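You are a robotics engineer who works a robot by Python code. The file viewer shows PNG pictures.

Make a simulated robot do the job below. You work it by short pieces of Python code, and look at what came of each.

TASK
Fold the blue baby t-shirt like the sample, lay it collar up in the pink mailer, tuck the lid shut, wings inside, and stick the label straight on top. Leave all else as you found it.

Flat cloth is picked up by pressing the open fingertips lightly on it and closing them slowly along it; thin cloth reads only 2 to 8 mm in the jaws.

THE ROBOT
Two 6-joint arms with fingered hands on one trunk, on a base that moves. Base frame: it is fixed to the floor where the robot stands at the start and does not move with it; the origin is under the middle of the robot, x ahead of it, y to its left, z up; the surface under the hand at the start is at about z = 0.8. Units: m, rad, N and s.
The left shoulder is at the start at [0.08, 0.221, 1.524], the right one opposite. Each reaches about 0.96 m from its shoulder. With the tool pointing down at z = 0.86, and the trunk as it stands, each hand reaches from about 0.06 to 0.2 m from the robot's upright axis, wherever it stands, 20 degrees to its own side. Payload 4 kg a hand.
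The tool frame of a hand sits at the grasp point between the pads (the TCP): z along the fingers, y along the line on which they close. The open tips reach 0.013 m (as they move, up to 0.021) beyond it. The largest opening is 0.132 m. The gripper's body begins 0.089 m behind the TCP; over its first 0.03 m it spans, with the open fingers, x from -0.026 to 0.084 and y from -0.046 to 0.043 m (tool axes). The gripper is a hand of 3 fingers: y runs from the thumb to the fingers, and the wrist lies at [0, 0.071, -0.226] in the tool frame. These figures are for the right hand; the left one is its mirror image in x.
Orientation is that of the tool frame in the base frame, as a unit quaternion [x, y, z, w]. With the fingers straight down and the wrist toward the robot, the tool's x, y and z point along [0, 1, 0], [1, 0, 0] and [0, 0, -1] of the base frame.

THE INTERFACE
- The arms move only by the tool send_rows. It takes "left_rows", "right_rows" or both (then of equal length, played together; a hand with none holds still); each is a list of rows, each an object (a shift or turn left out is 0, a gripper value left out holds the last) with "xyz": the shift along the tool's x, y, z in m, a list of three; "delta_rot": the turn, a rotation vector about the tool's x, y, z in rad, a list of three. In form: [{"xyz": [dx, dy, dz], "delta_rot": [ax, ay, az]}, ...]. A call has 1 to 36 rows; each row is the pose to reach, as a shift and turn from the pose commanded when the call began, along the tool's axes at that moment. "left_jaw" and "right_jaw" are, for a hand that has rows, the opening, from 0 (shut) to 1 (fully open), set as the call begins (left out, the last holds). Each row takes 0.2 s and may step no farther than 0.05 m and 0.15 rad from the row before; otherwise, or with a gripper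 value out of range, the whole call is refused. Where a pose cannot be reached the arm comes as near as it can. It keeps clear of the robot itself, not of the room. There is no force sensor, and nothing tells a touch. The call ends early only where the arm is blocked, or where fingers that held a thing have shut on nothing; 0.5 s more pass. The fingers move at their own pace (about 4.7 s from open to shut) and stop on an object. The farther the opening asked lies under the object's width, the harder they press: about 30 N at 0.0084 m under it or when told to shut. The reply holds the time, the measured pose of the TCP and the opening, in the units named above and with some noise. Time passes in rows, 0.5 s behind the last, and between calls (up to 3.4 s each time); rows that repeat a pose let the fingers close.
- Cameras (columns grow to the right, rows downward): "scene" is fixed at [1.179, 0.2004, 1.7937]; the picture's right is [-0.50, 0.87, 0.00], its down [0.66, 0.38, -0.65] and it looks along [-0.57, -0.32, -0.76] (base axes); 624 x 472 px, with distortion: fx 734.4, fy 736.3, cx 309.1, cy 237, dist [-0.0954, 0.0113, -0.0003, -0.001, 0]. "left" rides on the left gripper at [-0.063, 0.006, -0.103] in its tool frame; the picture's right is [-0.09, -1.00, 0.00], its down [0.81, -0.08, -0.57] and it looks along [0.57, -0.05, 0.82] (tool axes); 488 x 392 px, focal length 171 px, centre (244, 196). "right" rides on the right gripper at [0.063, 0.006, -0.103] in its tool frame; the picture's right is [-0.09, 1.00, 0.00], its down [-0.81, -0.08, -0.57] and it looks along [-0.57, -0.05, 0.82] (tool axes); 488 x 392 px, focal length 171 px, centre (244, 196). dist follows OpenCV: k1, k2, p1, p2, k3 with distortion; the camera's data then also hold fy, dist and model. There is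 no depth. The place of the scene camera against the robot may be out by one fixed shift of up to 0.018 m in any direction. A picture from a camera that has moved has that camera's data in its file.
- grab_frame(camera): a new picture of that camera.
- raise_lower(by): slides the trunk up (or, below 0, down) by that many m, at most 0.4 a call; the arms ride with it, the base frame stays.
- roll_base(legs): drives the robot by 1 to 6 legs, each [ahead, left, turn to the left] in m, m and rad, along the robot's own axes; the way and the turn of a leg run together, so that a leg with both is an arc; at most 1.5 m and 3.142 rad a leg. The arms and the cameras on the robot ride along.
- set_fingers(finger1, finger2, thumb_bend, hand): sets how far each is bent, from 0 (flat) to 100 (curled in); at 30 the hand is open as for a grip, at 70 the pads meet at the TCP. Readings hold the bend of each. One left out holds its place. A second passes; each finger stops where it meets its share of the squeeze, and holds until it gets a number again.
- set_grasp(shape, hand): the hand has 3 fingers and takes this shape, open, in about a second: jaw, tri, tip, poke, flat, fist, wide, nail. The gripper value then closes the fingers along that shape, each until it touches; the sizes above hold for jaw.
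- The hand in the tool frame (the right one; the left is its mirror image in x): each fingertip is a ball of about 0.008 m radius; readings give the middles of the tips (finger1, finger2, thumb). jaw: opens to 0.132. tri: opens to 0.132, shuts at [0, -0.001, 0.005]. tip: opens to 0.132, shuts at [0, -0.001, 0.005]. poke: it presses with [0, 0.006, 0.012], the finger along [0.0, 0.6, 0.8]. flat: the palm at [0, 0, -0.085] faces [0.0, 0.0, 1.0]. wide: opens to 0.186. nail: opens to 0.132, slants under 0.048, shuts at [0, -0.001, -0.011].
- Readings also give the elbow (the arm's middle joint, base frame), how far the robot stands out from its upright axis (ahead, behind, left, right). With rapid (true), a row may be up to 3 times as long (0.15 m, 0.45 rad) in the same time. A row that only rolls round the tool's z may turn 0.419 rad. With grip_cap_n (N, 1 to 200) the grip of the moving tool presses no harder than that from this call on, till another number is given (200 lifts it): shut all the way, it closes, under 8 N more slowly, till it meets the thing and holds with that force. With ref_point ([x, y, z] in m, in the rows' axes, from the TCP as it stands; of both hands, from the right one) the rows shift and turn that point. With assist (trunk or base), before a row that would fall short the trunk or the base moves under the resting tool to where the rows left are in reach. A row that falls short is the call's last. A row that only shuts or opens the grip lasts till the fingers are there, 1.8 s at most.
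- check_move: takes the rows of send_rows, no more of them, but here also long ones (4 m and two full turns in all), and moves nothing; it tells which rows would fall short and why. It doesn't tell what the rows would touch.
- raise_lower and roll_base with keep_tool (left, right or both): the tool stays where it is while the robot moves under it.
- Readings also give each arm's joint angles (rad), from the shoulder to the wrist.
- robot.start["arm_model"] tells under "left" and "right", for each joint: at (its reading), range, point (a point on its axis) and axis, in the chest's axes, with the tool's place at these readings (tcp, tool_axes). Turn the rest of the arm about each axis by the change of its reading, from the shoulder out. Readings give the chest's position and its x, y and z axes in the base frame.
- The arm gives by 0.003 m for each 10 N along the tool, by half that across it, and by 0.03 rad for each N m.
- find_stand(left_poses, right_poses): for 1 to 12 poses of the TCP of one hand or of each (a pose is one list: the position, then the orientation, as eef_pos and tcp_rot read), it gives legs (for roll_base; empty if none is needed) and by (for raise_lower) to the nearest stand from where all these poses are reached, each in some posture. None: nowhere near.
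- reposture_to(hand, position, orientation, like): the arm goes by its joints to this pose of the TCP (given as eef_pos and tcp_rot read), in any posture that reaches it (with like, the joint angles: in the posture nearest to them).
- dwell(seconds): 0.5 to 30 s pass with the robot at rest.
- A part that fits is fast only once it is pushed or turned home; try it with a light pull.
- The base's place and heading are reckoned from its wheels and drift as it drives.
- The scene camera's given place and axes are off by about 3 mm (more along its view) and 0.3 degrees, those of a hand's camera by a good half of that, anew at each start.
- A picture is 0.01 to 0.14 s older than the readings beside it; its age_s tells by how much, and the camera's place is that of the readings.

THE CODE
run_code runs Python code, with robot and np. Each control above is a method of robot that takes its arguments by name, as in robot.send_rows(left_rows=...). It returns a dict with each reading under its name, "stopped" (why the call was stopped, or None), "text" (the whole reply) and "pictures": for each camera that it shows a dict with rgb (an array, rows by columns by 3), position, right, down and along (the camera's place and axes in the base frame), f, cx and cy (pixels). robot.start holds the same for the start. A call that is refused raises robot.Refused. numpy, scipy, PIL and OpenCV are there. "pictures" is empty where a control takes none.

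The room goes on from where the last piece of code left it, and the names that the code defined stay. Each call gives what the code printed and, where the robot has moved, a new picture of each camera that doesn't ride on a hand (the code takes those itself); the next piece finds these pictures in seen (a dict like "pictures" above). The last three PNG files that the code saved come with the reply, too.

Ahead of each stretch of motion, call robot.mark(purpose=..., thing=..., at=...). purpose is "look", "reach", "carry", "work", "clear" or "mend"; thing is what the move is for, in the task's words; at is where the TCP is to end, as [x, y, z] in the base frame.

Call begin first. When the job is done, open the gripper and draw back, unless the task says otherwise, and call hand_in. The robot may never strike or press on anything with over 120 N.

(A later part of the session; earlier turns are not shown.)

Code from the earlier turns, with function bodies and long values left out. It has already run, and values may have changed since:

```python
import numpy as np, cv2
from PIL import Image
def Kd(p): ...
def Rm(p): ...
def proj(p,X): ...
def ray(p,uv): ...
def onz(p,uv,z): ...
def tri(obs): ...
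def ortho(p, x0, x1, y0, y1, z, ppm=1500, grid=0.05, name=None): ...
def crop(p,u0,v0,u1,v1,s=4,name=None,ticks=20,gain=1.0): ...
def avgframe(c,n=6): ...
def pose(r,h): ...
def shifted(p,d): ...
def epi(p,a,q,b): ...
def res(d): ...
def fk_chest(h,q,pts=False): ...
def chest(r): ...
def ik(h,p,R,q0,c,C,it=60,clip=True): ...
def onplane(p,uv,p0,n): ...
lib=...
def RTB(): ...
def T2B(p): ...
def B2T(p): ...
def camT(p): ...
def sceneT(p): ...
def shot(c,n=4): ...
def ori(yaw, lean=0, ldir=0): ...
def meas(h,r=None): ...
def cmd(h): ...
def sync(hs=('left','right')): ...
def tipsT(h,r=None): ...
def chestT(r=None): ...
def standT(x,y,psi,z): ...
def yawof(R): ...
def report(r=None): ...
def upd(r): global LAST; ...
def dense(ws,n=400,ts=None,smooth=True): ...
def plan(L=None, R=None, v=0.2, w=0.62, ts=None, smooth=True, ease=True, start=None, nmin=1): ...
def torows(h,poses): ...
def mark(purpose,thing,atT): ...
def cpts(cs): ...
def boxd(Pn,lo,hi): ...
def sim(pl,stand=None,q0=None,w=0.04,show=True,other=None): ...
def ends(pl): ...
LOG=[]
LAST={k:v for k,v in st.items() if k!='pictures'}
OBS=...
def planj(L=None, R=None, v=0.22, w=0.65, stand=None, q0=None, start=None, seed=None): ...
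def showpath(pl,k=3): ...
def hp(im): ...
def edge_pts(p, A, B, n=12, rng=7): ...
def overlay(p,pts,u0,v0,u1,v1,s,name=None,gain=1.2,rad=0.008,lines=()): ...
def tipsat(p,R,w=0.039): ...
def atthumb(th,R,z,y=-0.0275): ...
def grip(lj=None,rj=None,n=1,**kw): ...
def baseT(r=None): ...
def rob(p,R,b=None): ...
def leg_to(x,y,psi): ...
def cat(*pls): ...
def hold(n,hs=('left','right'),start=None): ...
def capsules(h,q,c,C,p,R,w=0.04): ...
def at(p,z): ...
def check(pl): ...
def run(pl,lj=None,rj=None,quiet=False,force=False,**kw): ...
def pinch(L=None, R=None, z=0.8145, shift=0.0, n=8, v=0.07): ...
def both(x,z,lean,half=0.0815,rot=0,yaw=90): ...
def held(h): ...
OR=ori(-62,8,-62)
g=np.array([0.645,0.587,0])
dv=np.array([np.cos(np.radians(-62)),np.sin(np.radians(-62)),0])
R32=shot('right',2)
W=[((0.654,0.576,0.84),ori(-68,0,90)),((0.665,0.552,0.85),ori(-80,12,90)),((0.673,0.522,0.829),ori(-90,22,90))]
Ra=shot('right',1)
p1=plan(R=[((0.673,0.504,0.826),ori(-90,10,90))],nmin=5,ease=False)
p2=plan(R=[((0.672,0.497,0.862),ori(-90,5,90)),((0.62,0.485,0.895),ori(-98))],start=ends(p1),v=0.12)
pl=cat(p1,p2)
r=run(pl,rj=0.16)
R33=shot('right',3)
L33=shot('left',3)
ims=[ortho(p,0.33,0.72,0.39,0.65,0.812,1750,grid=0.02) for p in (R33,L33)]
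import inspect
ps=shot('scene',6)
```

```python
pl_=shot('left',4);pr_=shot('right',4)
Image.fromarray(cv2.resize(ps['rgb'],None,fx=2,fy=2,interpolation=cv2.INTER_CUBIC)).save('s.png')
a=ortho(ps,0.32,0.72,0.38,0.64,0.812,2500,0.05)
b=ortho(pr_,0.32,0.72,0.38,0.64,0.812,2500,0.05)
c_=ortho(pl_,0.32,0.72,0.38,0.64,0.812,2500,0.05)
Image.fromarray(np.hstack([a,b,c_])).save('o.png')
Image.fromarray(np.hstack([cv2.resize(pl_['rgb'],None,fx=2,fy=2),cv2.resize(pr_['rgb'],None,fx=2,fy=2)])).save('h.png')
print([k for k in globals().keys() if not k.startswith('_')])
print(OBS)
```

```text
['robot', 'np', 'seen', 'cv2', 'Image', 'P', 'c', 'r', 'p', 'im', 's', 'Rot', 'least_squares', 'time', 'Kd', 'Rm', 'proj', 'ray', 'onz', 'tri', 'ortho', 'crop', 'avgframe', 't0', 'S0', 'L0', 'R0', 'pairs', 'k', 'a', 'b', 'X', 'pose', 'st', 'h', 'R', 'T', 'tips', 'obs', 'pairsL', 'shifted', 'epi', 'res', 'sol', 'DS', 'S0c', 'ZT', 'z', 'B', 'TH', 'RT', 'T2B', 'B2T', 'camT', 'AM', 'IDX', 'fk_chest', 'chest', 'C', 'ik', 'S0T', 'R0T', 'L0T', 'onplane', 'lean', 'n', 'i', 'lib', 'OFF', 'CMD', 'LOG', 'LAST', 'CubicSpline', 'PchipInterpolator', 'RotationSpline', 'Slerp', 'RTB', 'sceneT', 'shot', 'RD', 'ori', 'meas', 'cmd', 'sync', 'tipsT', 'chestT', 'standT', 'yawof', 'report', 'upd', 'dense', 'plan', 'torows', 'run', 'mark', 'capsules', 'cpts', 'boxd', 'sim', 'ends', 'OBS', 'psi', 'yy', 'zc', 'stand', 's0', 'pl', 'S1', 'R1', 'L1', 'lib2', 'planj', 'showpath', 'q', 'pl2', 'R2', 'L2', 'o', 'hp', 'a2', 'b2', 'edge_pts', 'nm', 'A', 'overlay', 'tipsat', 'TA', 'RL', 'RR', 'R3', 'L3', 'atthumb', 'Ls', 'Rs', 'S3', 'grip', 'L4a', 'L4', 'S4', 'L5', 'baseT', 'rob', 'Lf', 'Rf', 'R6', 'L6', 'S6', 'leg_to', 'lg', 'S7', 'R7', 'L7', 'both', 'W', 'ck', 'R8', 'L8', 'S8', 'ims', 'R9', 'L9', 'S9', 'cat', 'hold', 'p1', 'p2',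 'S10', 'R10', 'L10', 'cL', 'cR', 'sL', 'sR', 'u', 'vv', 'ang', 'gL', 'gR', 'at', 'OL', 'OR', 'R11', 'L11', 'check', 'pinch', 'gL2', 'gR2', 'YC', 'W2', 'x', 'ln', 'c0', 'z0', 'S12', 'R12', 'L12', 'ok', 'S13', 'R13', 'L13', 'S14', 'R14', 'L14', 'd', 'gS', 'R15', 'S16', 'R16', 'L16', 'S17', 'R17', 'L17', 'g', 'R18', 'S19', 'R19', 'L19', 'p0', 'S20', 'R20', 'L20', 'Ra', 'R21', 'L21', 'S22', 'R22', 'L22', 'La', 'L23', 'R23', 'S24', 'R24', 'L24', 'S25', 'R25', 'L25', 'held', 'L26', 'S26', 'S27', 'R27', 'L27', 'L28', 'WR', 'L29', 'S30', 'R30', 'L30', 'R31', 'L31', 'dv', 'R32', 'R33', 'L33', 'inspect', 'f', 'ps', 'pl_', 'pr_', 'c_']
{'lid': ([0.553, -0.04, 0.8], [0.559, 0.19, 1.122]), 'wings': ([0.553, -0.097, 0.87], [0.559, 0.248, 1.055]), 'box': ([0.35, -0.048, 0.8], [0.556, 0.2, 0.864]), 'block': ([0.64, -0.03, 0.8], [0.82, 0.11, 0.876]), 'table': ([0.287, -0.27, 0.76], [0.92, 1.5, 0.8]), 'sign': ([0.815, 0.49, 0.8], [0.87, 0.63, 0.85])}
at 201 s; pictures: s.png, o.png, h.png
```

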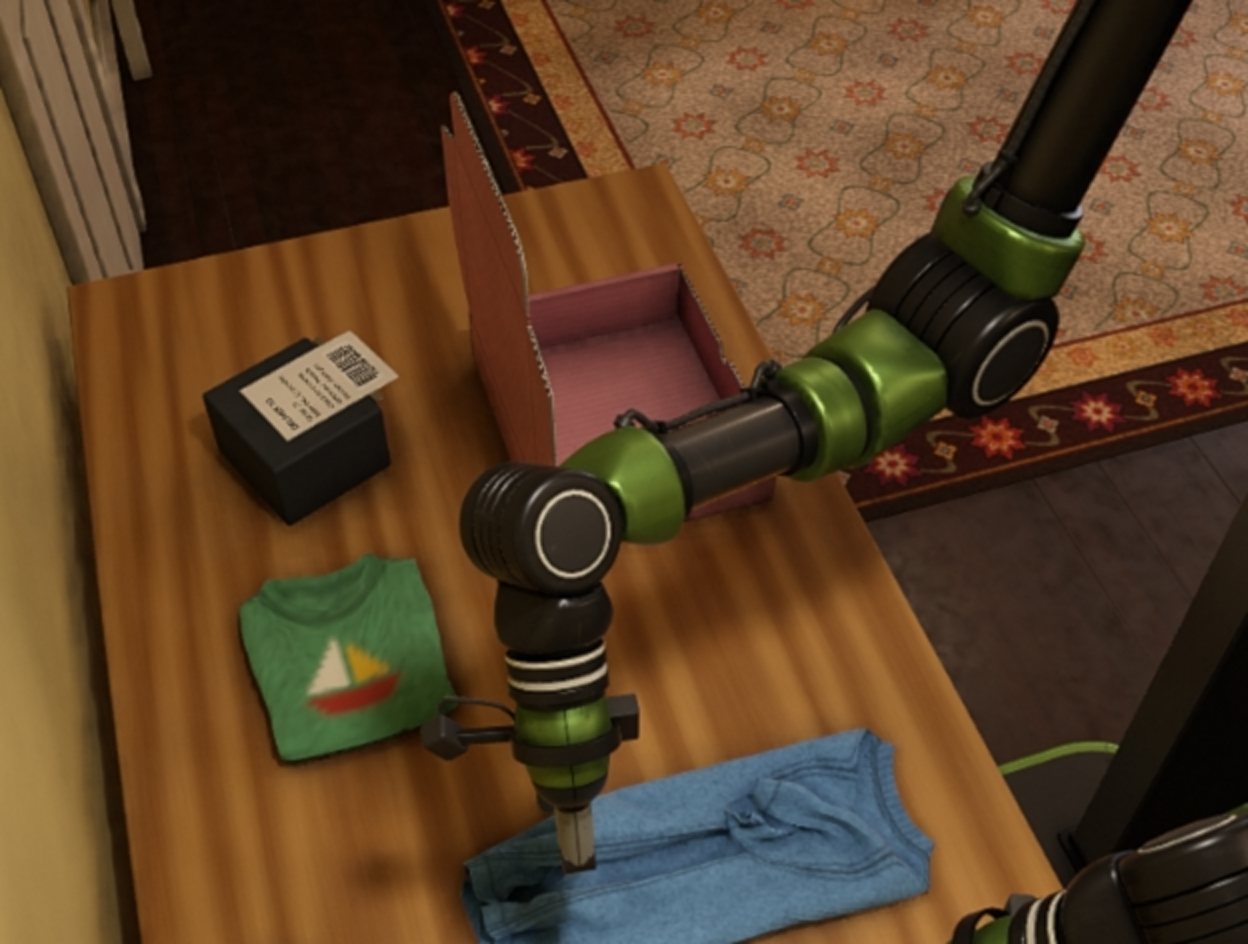

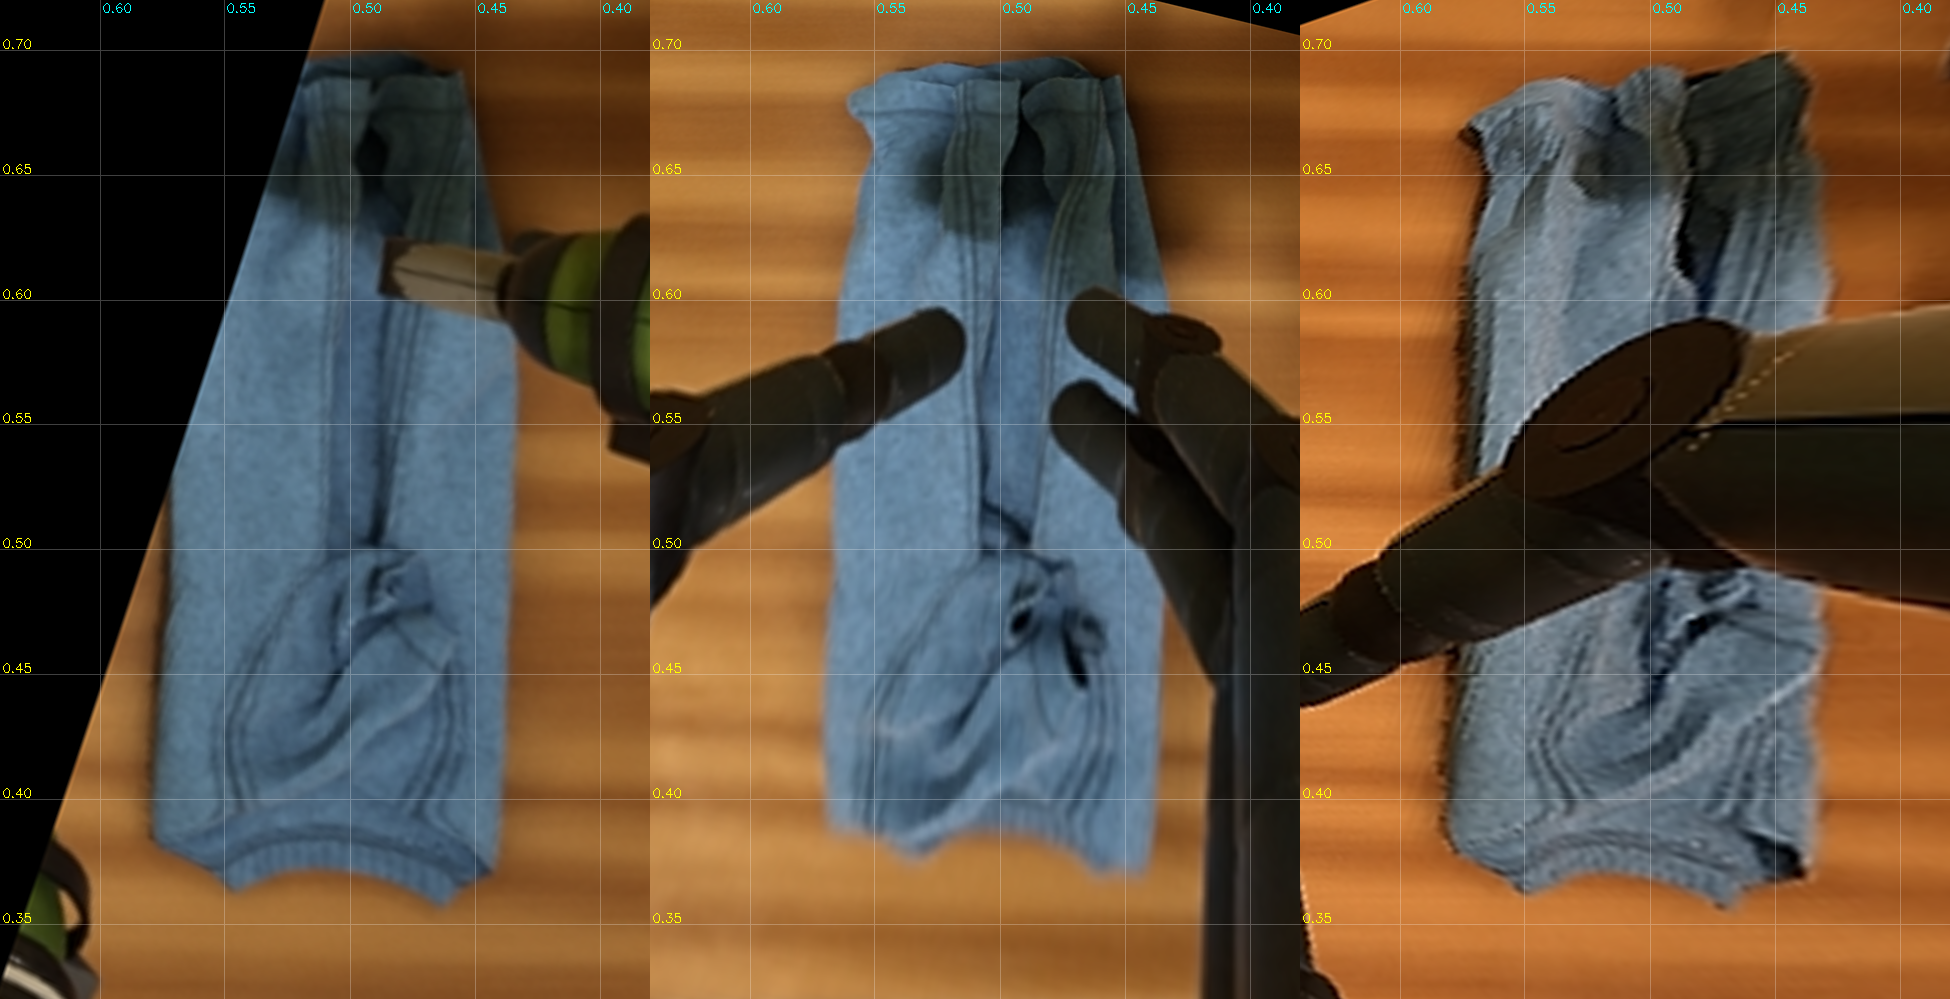

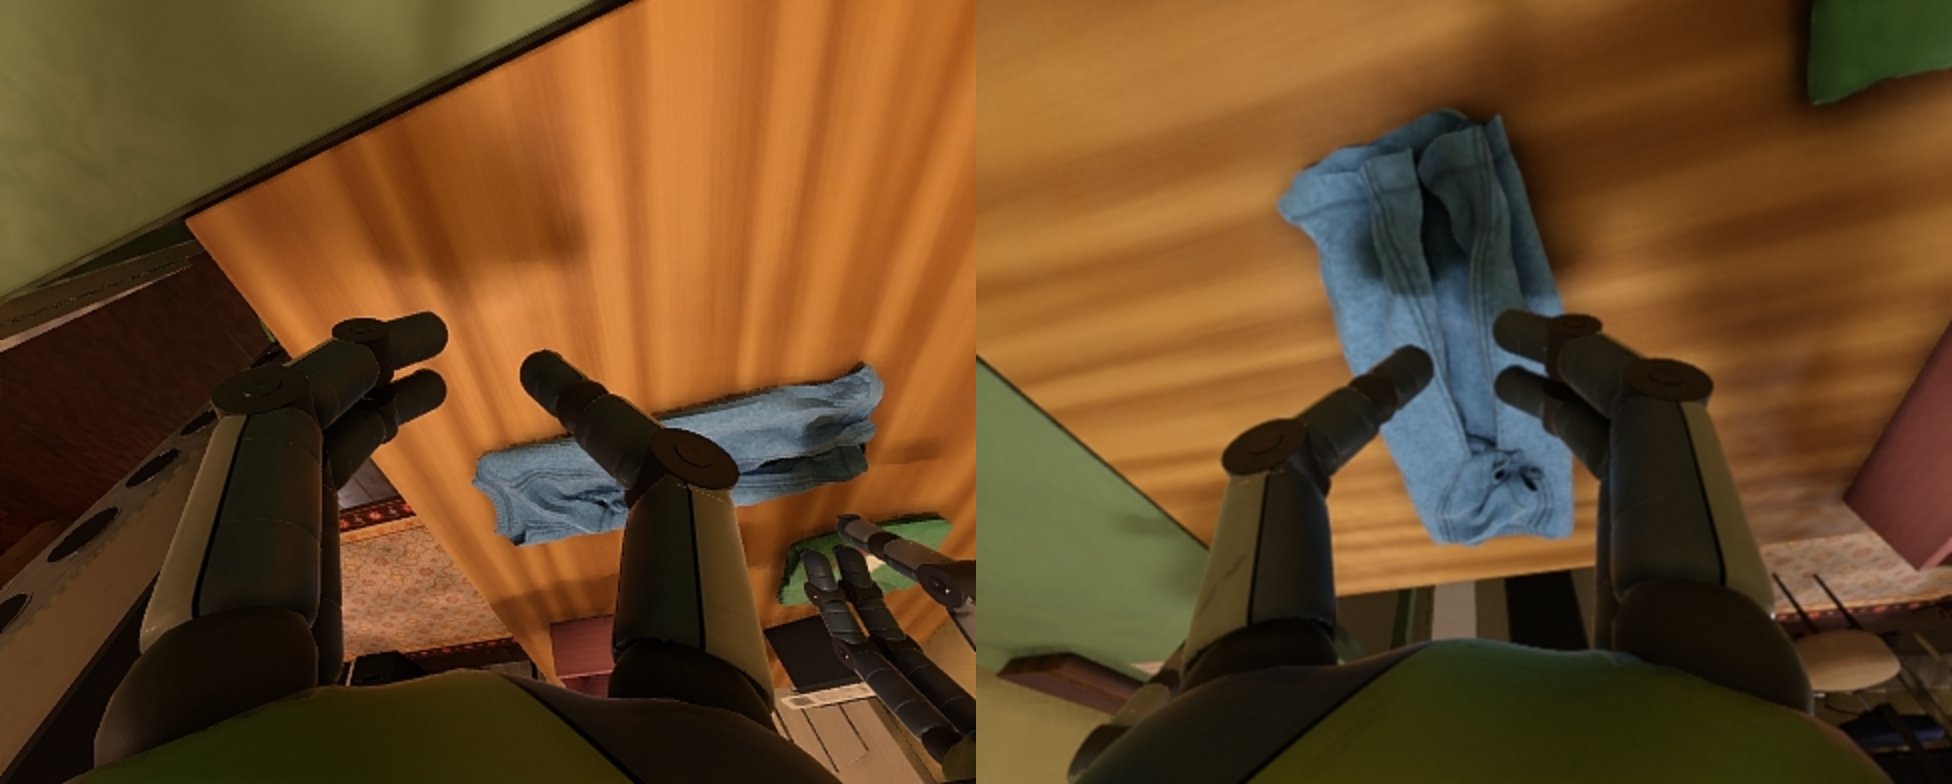

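```python
def intool(h,p,uv,xt):
    P_,R_=meas(h)
    d_=ray(p,uv)
    d_=np.array(d_).reshape(-1)[:3] if np.array(d_).size==3 else d_
    o_=R_.inv().apply(np.array(p['position'])-P_);dd=R_.inv().apply(d_)
    t=(xt-o_[0])/dd[0];return (o_+t*dd).round(4)
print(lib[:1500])
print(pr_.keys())
for nm_,uv,xt in [('th knuckle',(144.5,222.5),0.011),('f1 knuckle',(346,191),0.023),('f1 dip',(300.5,162.5),0.021),('th tip',(218,181),0.0),('f1 tip',(268,164),0.012)]:
    print(nm_,intool('right',pr_,uv,xt))
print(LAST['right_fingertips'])
```

```text
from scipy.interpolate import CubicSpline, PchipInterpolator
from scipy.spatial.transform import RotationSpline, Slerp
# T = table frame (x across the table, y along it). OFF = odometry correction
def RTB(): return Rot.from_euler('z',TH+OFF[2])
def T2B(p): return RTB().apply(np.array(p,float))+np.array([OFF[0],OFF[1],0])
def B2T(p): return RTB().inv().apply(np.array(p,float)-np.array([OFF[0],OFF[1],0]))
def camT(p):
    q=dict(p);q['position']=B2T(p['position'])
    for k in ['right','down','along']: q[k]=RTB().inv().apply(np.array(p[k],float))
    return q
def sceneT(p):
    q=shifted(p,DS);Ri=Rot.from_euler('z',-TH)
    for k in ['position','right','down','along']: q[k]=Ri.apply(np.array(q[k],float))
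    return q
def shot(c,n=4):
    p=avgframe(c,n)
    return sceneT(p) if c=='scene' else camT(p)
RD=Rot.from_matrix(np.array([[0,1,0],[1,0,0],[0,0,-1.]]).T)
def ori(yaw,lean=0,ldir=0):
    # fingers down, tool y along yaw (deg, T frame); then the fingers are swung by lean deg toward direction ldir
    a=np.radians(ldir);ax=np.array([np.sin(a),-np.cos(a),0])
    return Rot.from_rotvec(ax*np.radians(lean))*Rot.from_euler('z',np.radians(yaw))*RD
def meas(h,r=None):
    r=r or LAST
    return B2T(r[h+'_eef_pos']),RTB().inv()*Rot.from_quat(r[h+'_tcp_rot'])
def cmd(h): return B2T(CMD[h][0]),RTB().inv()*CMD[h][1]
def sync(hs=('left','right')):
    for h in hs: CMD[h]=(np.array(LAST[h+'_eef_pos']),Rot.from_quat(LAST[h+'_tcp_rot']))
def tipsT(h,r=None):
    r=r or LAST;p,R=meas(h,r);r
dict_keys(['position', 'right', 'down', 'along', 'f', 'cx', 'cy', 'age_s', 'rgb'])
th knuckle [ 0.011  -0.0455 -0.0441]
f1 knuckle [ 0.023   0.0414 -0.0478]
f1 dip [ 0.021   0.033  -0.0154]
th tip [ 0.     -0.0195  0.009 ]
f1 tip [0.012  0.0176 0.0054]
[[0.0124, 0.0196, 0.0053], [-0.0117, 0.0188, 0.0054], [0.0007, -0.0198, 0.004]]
at 201 s; pictures: none, as the robot has not moved
```

```python
def capsules(h,q,c,C,p,R,w=0.04):
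    _,_,PP,AX=fk_chest(h,q,True);PP=c+PP@C.T;AX=AX@C.T;s=1 if h=='right' else -1
    if isinstance(w,dict): w=w[h]
    t=lambda x,y,z:p+R.apply([s*x,y,z])
    wr=PP[5];y=0.008+w/2;yp=0.040+0.19*w;yd=0.025+0.37*w
    o={'upper':(PP[1],PP[3],0.06),'fore':(PP[3],PP[4],0.055),'fore2':(PP[4],wr,0.045),'wrist':(wr-AX[5]*0.02,wr+AX[5]*0.02,0.06),
      'neck':(wr,t(0,0,-0.135),0.045),'palm':(t(0,-0.018,-0.112),t(0,0.015,-0.112),0.028),'cam':(t(0.03,0,-0.125),t(0.066,0.006,-0.108),0.02)}
    for nm,x,sg in (('f1',0.012,1),('f2',-0.012,1),('th',0,-1)):
        o[nm+'p']=(t(x,sg*0.03,-0.10),t(x,sg*yp,-0.046),0.012)
        o[nm+'m']=(t(x,sg*yp,-0.046),t(x,sg*yd,-0.015),0.010)
        o[nm+'d']=(t(x,sg*yd,-0.015),t(x,sg*y,0.005),0.008)
    return o
gL=np.array([0.392,0.553]);gR=np.array([0.385,0.463])
for yw,ln in [(148,6),(148,10),(140,10),(152,8)]:
    RL=ori(yw,ln,yw+90);RR=ori(-yw,ln,-yw-90)
    pl=plan(L=[(at(gL,0.86)+[0,0.01,0],RL),(at(gL,0.8145),RL)],R=[(at(gR,0.86)+[0,-0.01,0],RR),(at(gR,0.8145),RR)])
    print(yw,ln);OB=OBS.pop('table');sim(pl,w=0.02);OBS['table']=OB;print(check(pl))
```

```text
148 6
rows 11 {'arms': (0.024, (10, 'neck', 'neck'))}
  left ikerr 0.0051 min [-0.47 -0.46  1.96  0.18 -1.27  2.57] max [ 0.12 -0.39  2.27  0.37 -0.86  3.  ] end [-0.47 -0.41  1.96  0.18 -0.86  3.  ] maxstep 0.10
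  right ikerr 0.0669 min [-0.61 -0.41  1.54  0.06 -1.43  2.08] max [-0.3   0.23  2.1   0.62 -0.85  3.  ] end [-0.61 -0.39  1.94  0.06 -0.85  3.  ] maxstep 0.17
right hand would fall short: row 9, 10, 11 (row 9: joint 6 at its end (1 is at the shoulder); short by 0.009 m and 0.105 rad; the last pose is in reach with the trunk moved by -0.2 m; with assist the robot looks for a place from which the rows are in reach)
left 
False
148 10
rows 11 {'arms': (0.034, (10, 'thp', 'thp'))}
  left ikerr 0.0000 min [-0.4  -0.45  1.95  0.28 -1.27  2.57] max [ 0.12 -0.39  2.27  0.38 -0.88  2.94] end [-0.4  -0.41  1.95  0.31 -0.88  2.93] maxstep 0.10
  right ikerr 0.0382 min [-0.54 -0.41  1.54  0.19 -1.43  2.08] max [-0.3   0.23  2.1   0.62 -0.85  3.  ] end [-0.54 -0.39  1.93  0.19 -0.85  3.  ] maxstep 0.15
right hand would fall short: row 9, 10, 11 (row 9: joint 6 at its end (1 is at the shoulder); short by 0.005 m and 0.052 rad; the last pose is in reach with the trunk moved by -0.25 m; with assist the robot looks for a place from which the rows are in reach)
left 
False
140 10
rows 10 {'arms': (0.022, (9, 'thp', 'thp'))}
  left ikerr 0.0000 min [-0.37 -0.44  1.93  0.33 -1.28  2.57] max [ 0.12 -0.39  2.26  0.43 -0.95  2.78] end [-0.37 -0.39  1.93  0.43 -0.95  2.73] maxstep 0.10
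  right ikerr 0.0000 min [-0.5  -0.39  1.54  0.33 -1.44  2.07] max [-0.3   0.23  2.08  0.62 -0.9   2.9 ] end [-0.5  -0.37  1.92  0.33 -0.9   2.9 ] maxstep 0.14
True
152 8
rows 11 {'arms': (0.033, (10, 'neck', 'neck'))}
  left ikerr 0.0275 min [-0.46 -0.46  1.96  0.17 -1.27  2.58] max [ 0.12 -0.39  2.27  0.37 -0.85  3.  ] end [-0.46 -0.42  1.96  0.17 -0.85  3.  ] maxstep 0.10
  right ikerr 0.0907 min [-0.6  -0.41  1.54  0.05 -1.43  2.08] max [-0.3   0.23  2.1   0.62 -0.85  3.  ] end [-0.6  -0.39  1.94  0.05 -0.85  3.  ] maxstep 0.16
left hand would fall short: row 8, 9, 10, 11 (row 8: joint 6 at its end (1 is at the shoulder); short by 0.009 m and 0.0 rad; the last pose is in reach with the trunk moved by 0.1 m; with assist the robot looks for a place from which the rows are in reach)
right hand would fall short: row 8, 9, 10, 11 (row 8: joint 6 at its end (1 is at the shoulder); short by 0.003 m and 0.017 rad; another posture of the arm reaches the last pose; with assist the robot looks for a place from which the rows are in reach)
left 
False
at 201 s; pictures: scene
```

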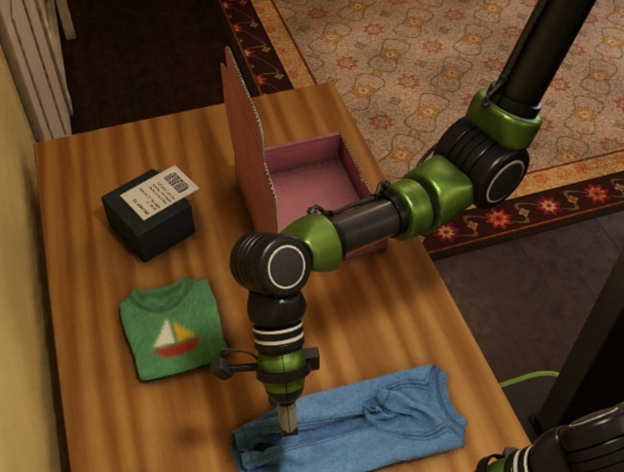

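```python
RL=ori(146,9,236);RR=ori(-142,9,-232)
pl=plan(L=[(at(gL,0.89)+[0.01,0.05,0],RL),(at(gL,0.845),RL)],R=[(at(gR,0.885)+[0.04,-0.005,0],RR),(at(gR,0.845),RR)])
OB=OBS.pop('table');sim(pl,w=0.02);OBS['table']=OB
mark('reach','shoulders of the blue baby t-shirt',at(gR,0.8145))
run(pl,lj=0.018/0.132,rj=0.018/0.132)
L40=shot('left',3);R40=shot('right',3)
def tipsdown(h,z=0.81):
    t=tipsT(h).copy();t[:,2]=z;return t
a=overlay(L40,tipsdown('left'),150,110,340,290,5)
b=overlay(R40,tipsdown('right'),150,110,340,290,5)
Image.fromarray(np.hstack([a,b])).save('h.png')
a=ortho(L40,0.32,0.52,0.40,0.62,0.81,4000,0.02);b=ortho(R40,0.32,0.52,0.40,0.62,0.81,4000,0.02)
Image.fromarray(np.hstack([a,b])).save('o.png')
print(tipsT('left').round(4),tipsT('right').round(4))
```

```text
rows 10 {'arms': (0.027, (9, 'thp', 'thp'))}
  left ikerr 0.0000 min [-0.41 -0.43  2.04  0.29 -1.29  2.55] max [ 0.15 -0.38  2.25  0.42 -0.97  2.93] end [-0.41 -0.41  2.04  0.29 -0.97  2.93] maxstep 0.11
  right ikerr 0.0000 min [-0.53 -0.39  1.53  0.25 -1.43  2.09] max [-0.3   0.23  2.07  0.62 -0.96  3.  ] end [-0.53 -0.39  2.02  0.25 -0.96  3.  ] maxstep 0.14
t 204.4 stopped None
left T [0.3913 0.5528 0.8446] yaw 146.1 z [-0.09 -0.13 -0.99] err mm [-0.7 -0.2 -0.4] rot 0.003 w 0.0176 bend [65.0, 65.0, 64.0] q [-0.41 -0.42  0.    2.05  0.29 -0.96  2.93]
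right T [0.3854 0.4631 0.8446] yaw -142.1 z [-0.1   0.12 -0.99] err mm [ 0.4  0.1 -0.4] rot 0.004 w 0.0176 bend [64.0, 64.0, 64.0] q [-0.54 -0.39  0.    2.03  0.24 -0.96  3.02]
[[0.383  0.5715 0.8379]
 [0.3707 0.5519 0.842 ]
 [0.4055 0.5431 0.8398]] [[0.3783 0.4437 0.8361]
 [0.3638 0.4629 0.8414]
 [0.3992 0.474  0.8405]]
at 204 s; pictures: scene, h.png, o.png
```

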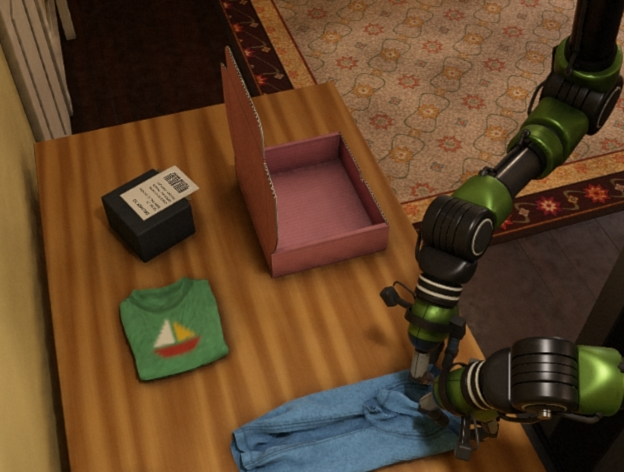

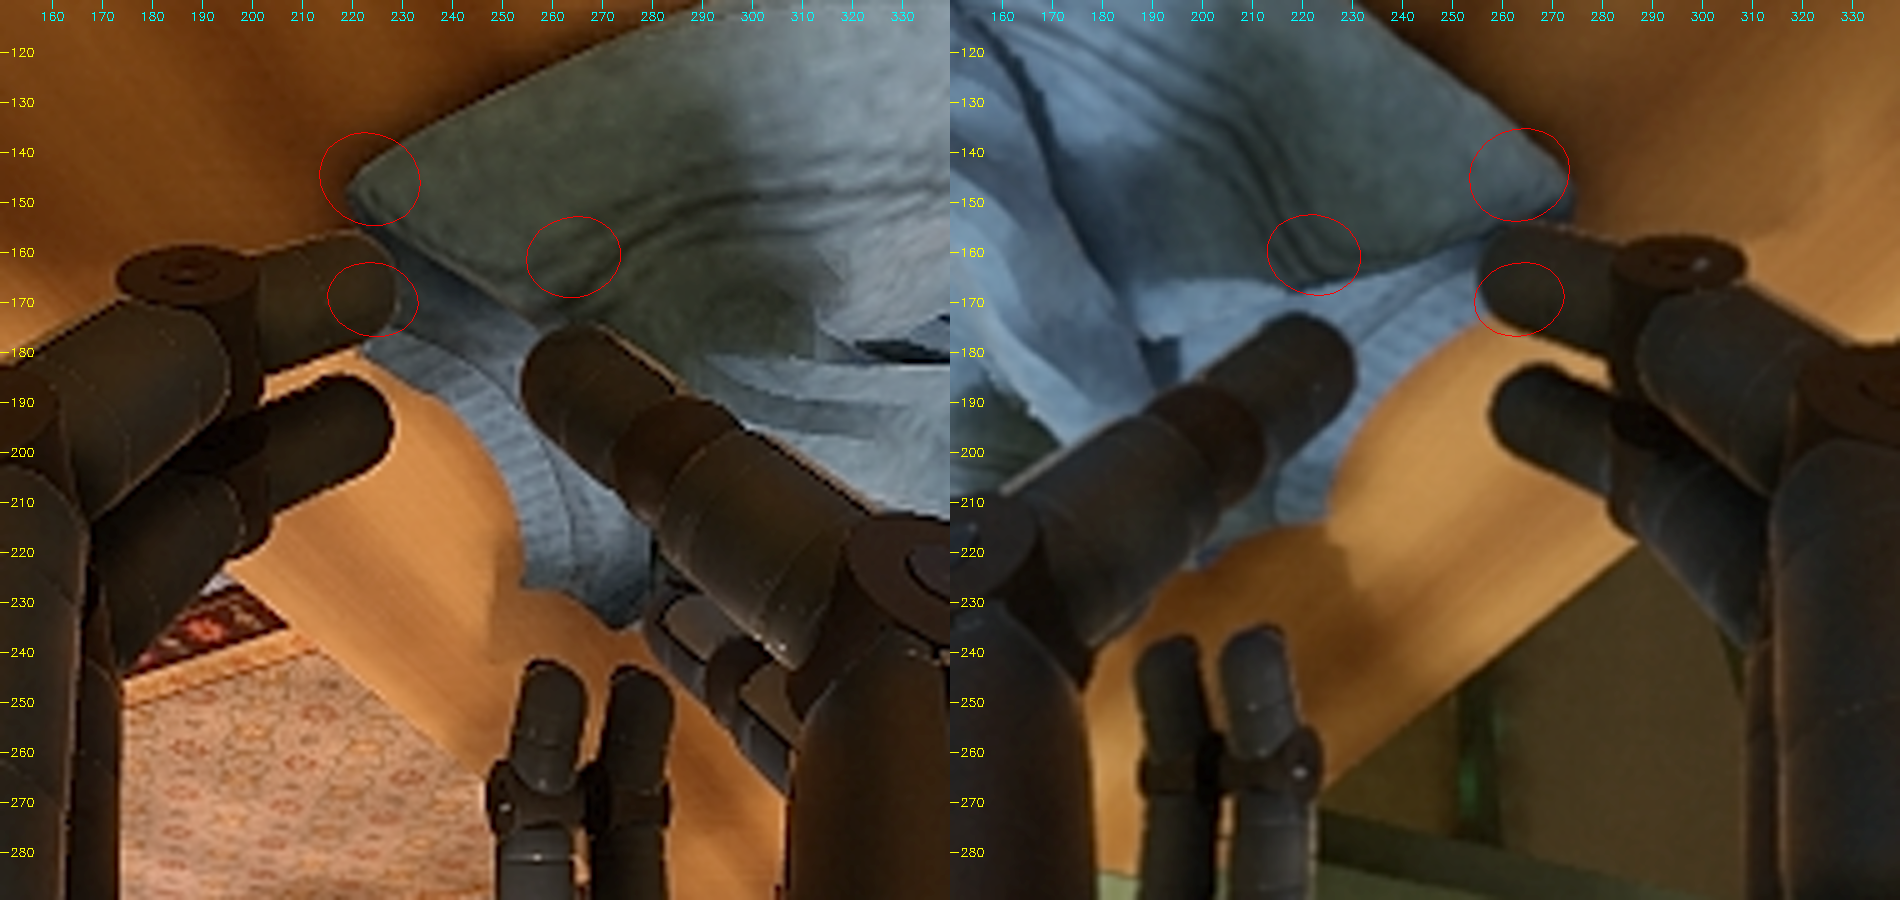

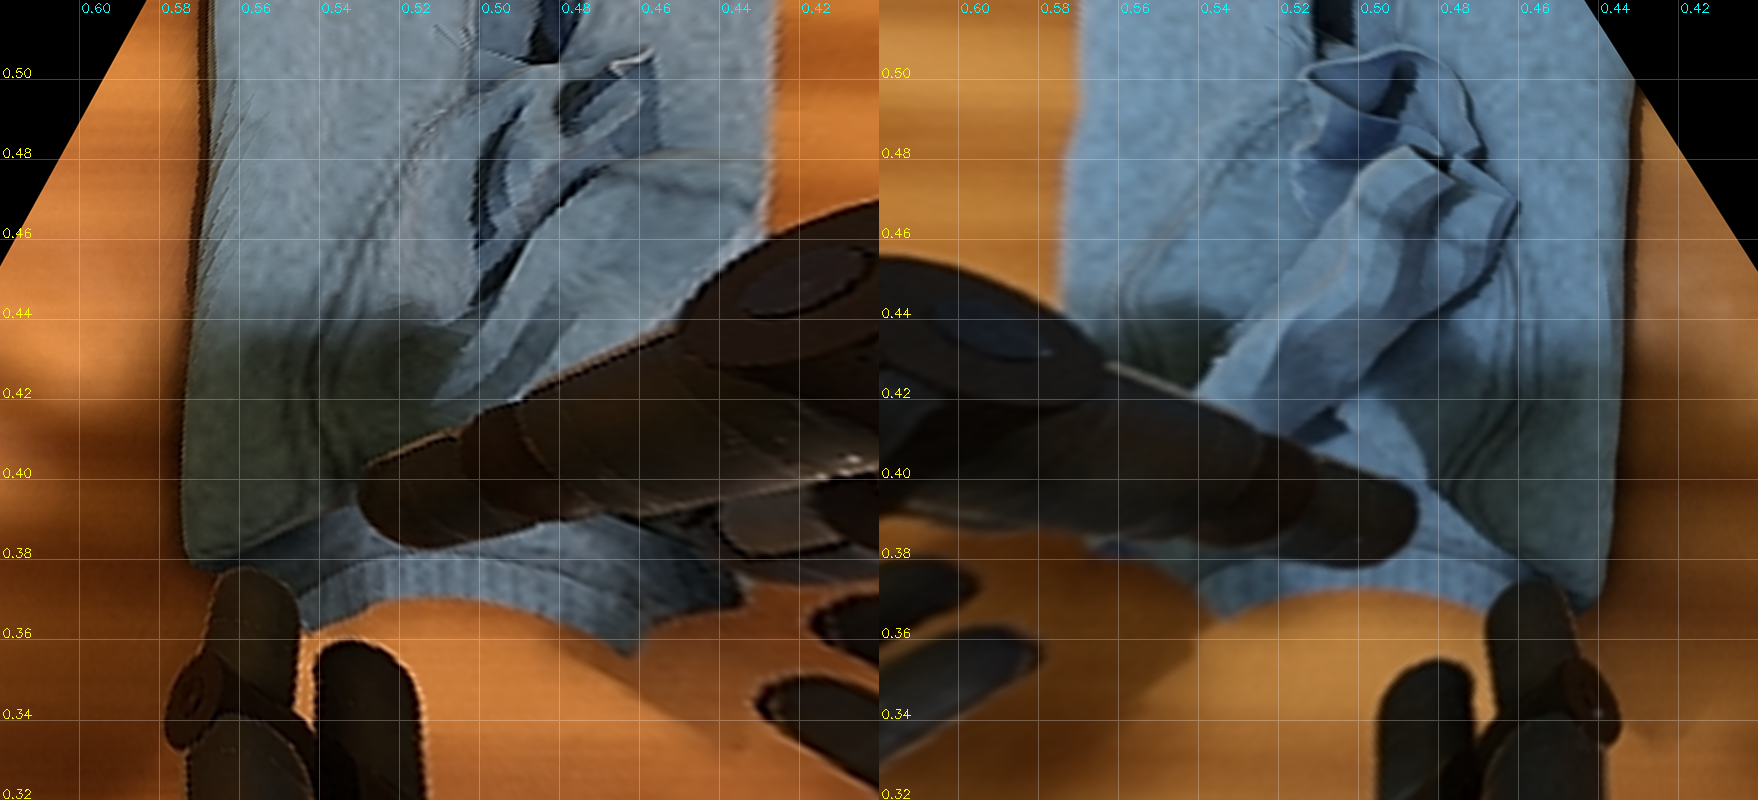

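```python
gL=np.array([0.3955,0.549]);gR=np.array([0.388,0.464])
RL=ori(146,9,236);RR=ori(-141,9,-231)
pinch(L=(gL,RL),R=(gR,RR),z=0.8158,n=6)
print(held('left'),held('right'))
L41=shot('left',3);R41=shot('right',3)
a=crop(L41,150,110,340,290,5,gain=1.3);b=crop(R41,150,110,340,290,5,gain=1.3)
Image.fromarray(np.hstack([a,b])).save('h.png')
print(LAST['left_fingertips'],LAST['right_fingertips'])
```

```text
press mm {'left': np.float64(2.6), 'right': np.float64(2.6)}
t 208.1 stopped None
left T [0.395  0.5483 0.8173] yaw 146.0 z [-0.09 -0.13 -0.99] err mm [-0.5 -0.7  1.5] rot 0.001 w 0.0 bend [73.0, 73.0, 70.0] q [-0.43 -0.4   0.    1.95  0.3  -0.89  2.92]
right T [0.3877 0.4649 0.8182] yaw -141.3 z [-0.1   0.12 -0.99] err mm [-0.3  0.9  2.4] rot 0.006 w 0.0 bend [71.0, 74.0, 70.0] q [-0.54 -0.37  0.    1.94  0.26 -0.89  2.97]
0.0009 0.0055
[[-0.0124, 0.0001, 0.0031], [0.0124, -0.0004, 0.0048], [0.0, -0.001, 0.0019]] [[0.0125, 0.0077, 0.0049], [-0.0124, -0.0033, 0.0041], [-0.0003, -0.0033, 0.0046]]
at 208 s; pictures: scene, h.png
```

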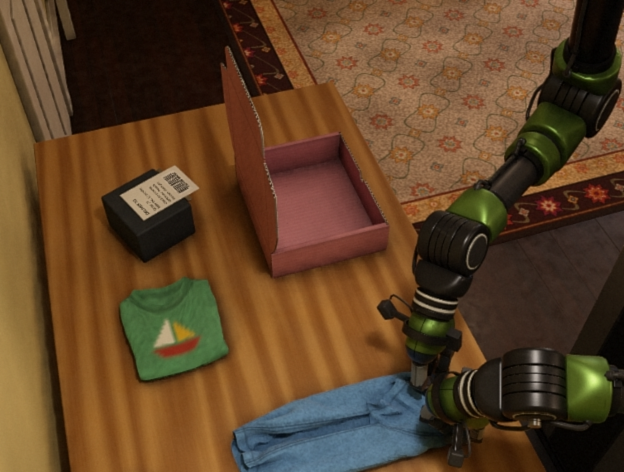

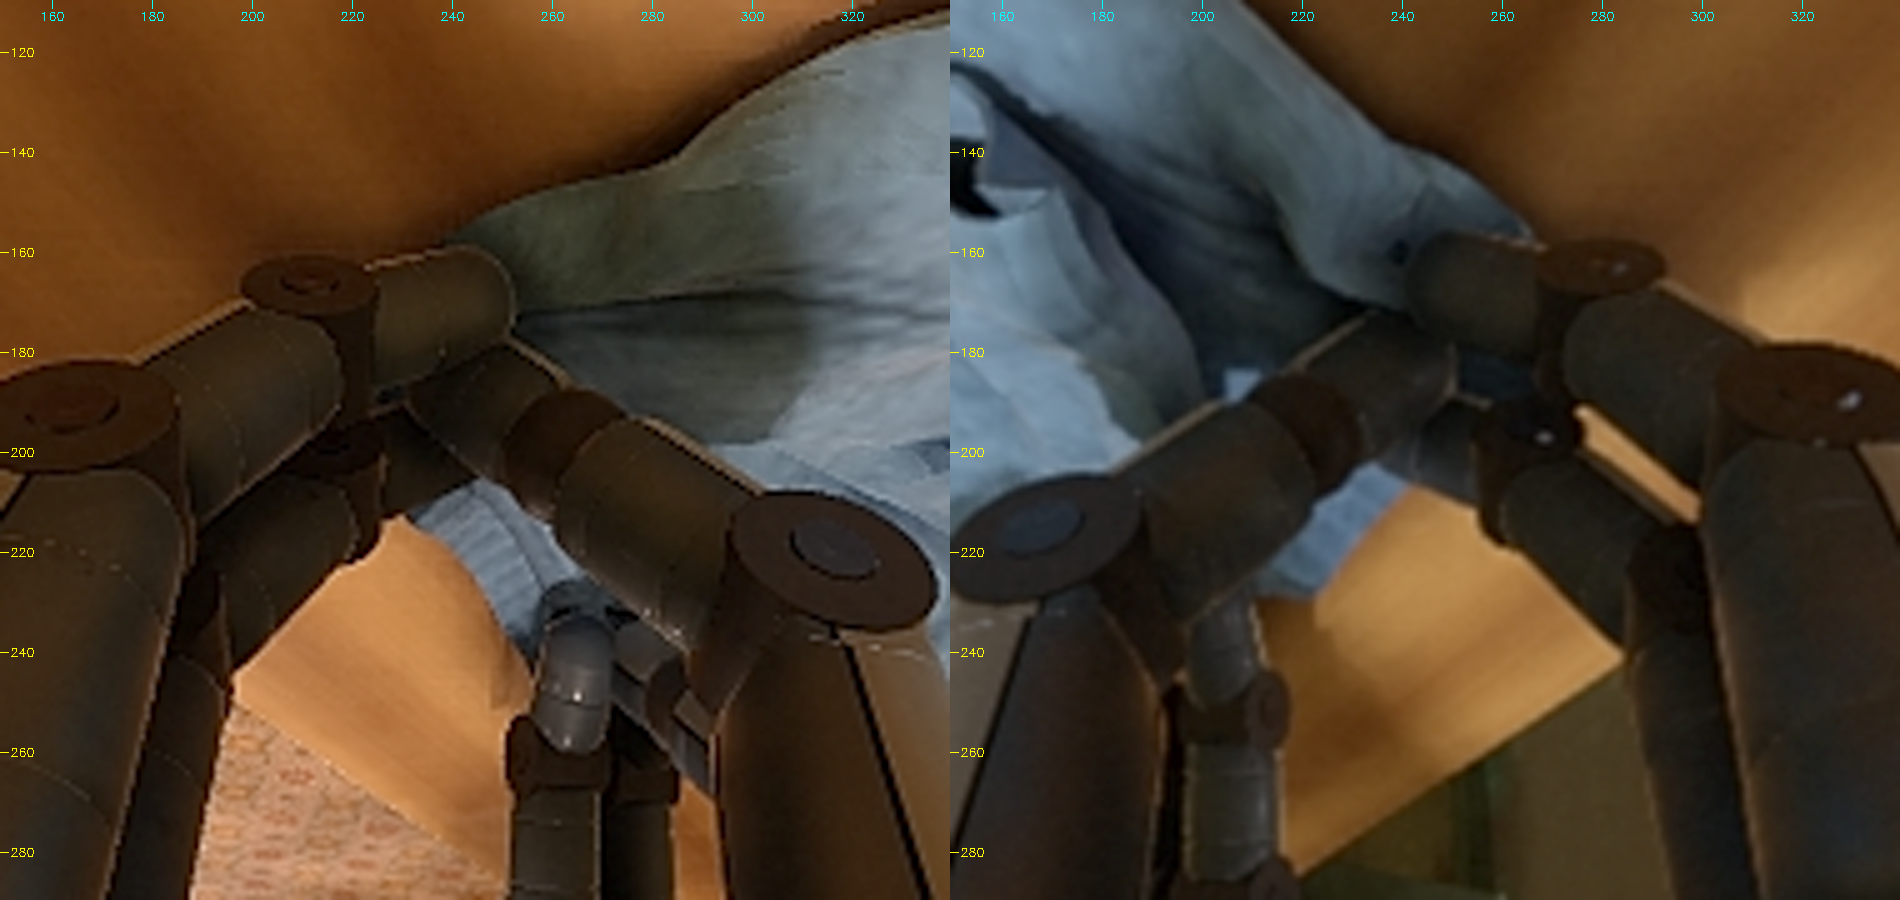

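```python
a=ortho(L41,0.32,0.52,0.40,0.62,0.807,4000,0.02);b=ortho(R41,0.32,0.52,0.40,0.62,0.807,4000,0.02)
Image.fromarray(np.hstack([a,b])).save('o.png')
S41=shot('scene',6);crop(S41,370,350,500,472,8,'s.png',gain=1.3)
print(tipsT('left').round(4),tipsT('right').round(4))
for r_ in LOG[-3:]: print(r_['t'],r_['left_fingertips'],r_['left_width'])
```

```text
[[0.4015 0.5581 0.8123]
 [0.3881 0.5374 0.8145]
 [0.3957 0.5475 0.8154]] [[0.3889 0.451  0.8114]
 [0.3822 0.477  0.8161]
 [0.3896 0.4677 0.8137]]
204.4 [[-0.0118, 0.0173, 0.0049], [0.0117, 0.0166, 0.0045], [-0.0007, -0.0172, 0.0048]] 0.0176
205.6 [[-0.0118, 0.0173, 0.0049], [0.0117, 0.0166, 0.0045], [-0.0007, -0.0172, 0.0048]] 0.0181
208.1 [[-0.0124, 0.0001, 0.0031], [0.0124, -0.0004, 0.0048], [0.0, -0.001, 0.0019]] 0.0
at 208 s; pictures: o.png, s.png
```

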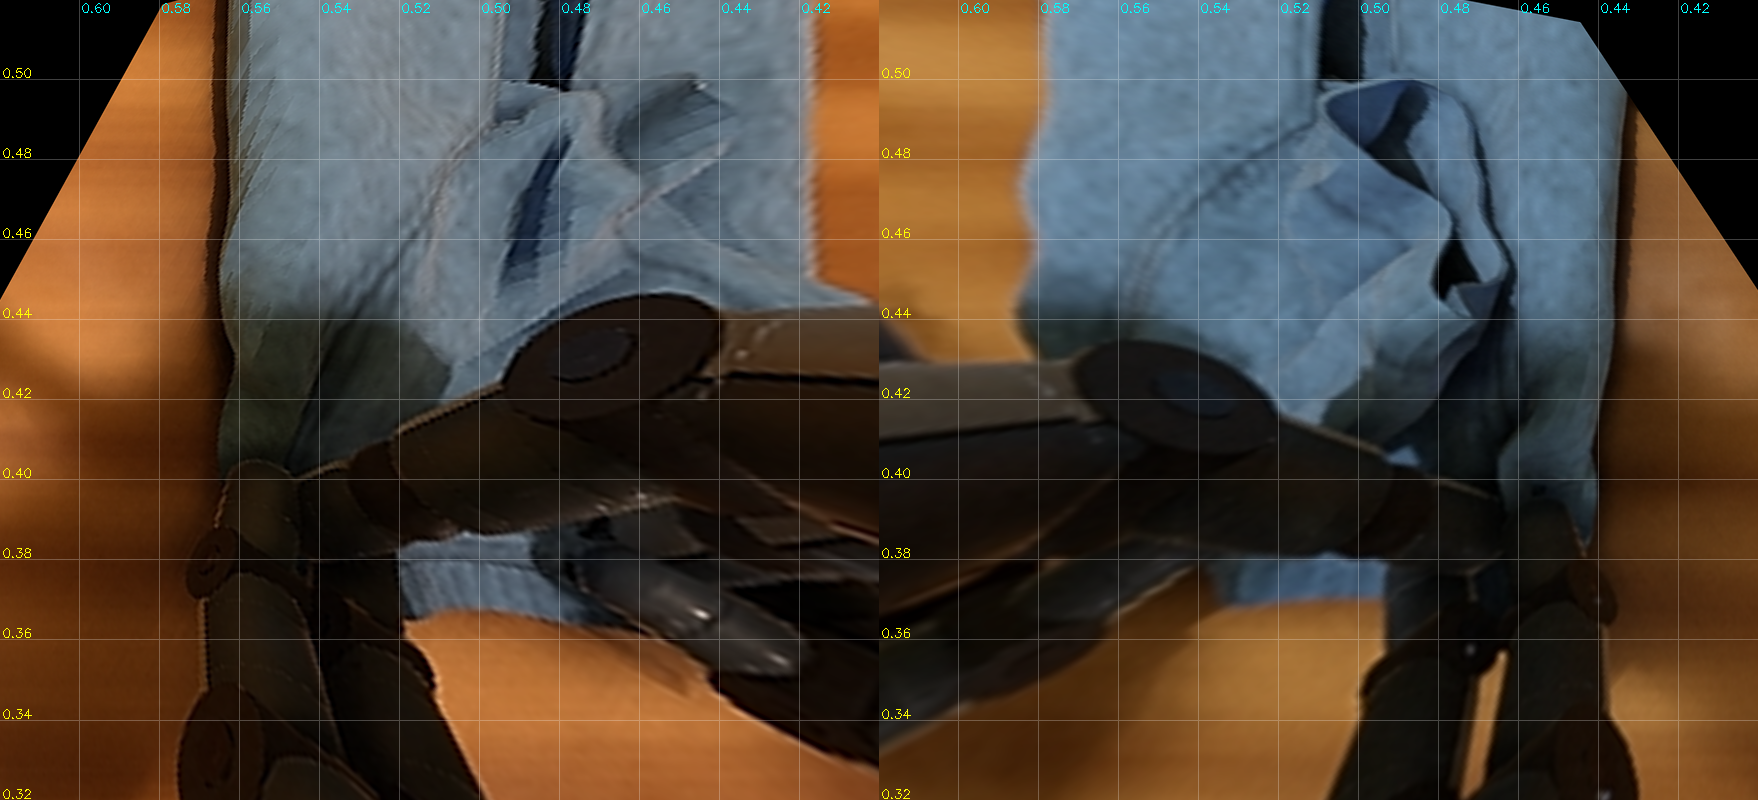

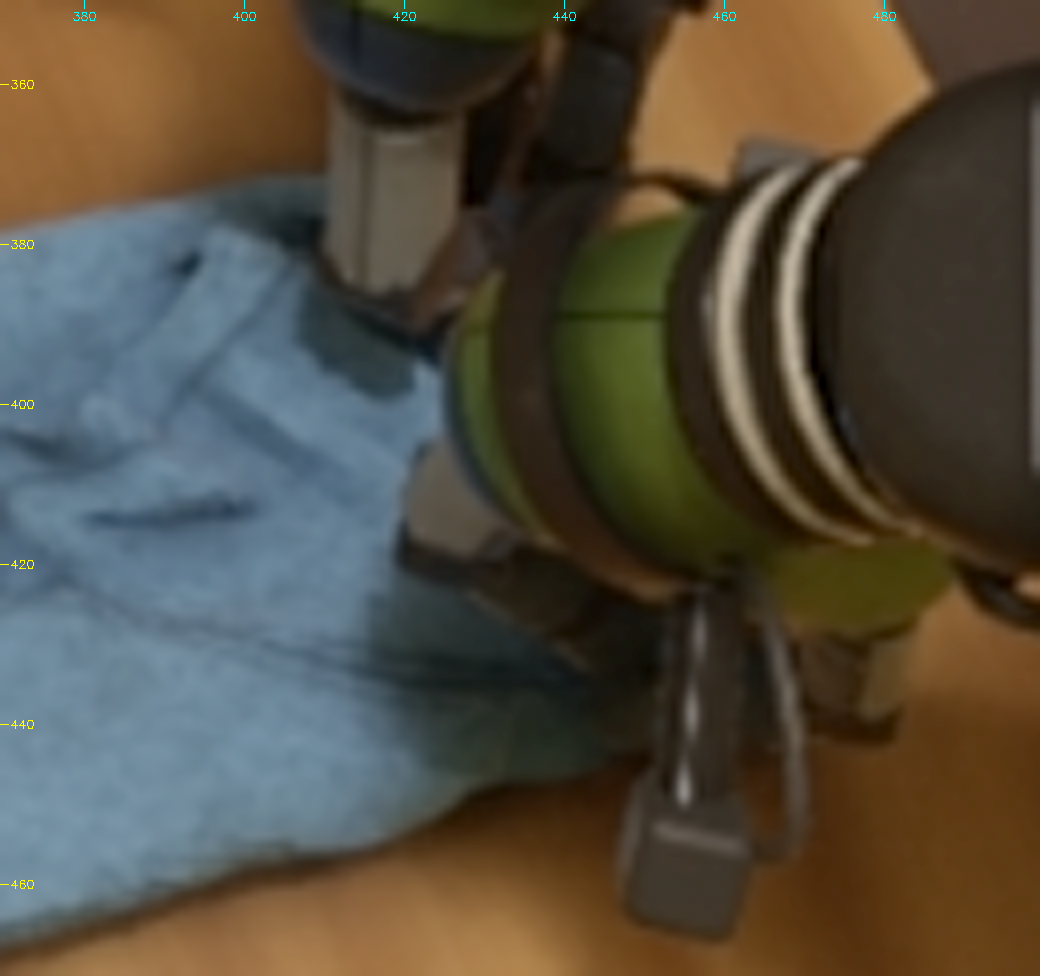

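```python
mark('work','fold the blue baby t-shirt in half',[0.67,0.464,0.835])
pl=plan(L=[(at(gL,0.845)+[0.005,0,0],RL)],R=[(at(gR,0.845)+[0.005,0,0],RR)],v=0.08)
run(pl)
print(held('left'),held('right'),LAST['left_fingertips'],LAST['right_fingertips'])
L42=shot('left',3);R42=shot('right',3)
a=crop(L42,150,110,340,290,5,gain=1.3);b=crop(R42,150,110,340,290,5,gain=1.3)
Image.fromarray(np.hstack([a,b])).save('h.png')
S42=shot('scene',6);crop(S42,370,350,500,472,8,'s.png',gain=1.3)
```

```text
t 209.3 stopped None
left T [0.4001 0.5482 0.845 ] yaw 146.1 z [-0.09 -0.13 -0.99] err mm [-0.4 -0.8  0. ] rot 0.003 w 0.0 bend [72.0, 73.0, 70.0] q [-0.42 -0.4   0.    2.03  0.29 -0.97  2.94]
right T [0.392  0.4648 0.8452] yaw -141.3 z [-0.1   0.12 -0.99] err mm [-1.   0.8  0.2] rot 0.006 w 0.0 bend [71.0, 74.0, 70.0] q [-0.53 -0.37  0.    2.01  0.26 -0.98  2.99]
0.0011 0.0044 [[-0.013, 0.0024, 0.0034], [0.0121, -0.0006, 0.0038], [-0.0003, -0.0002, 0.0021]] [[0.0123, 0.006, 0.0052], [-0.0121, -0.0041, 0.0043], [0.0, -0.0035, 0.0033]]
at 211 s; pictures: scene, h.png, s.png
```

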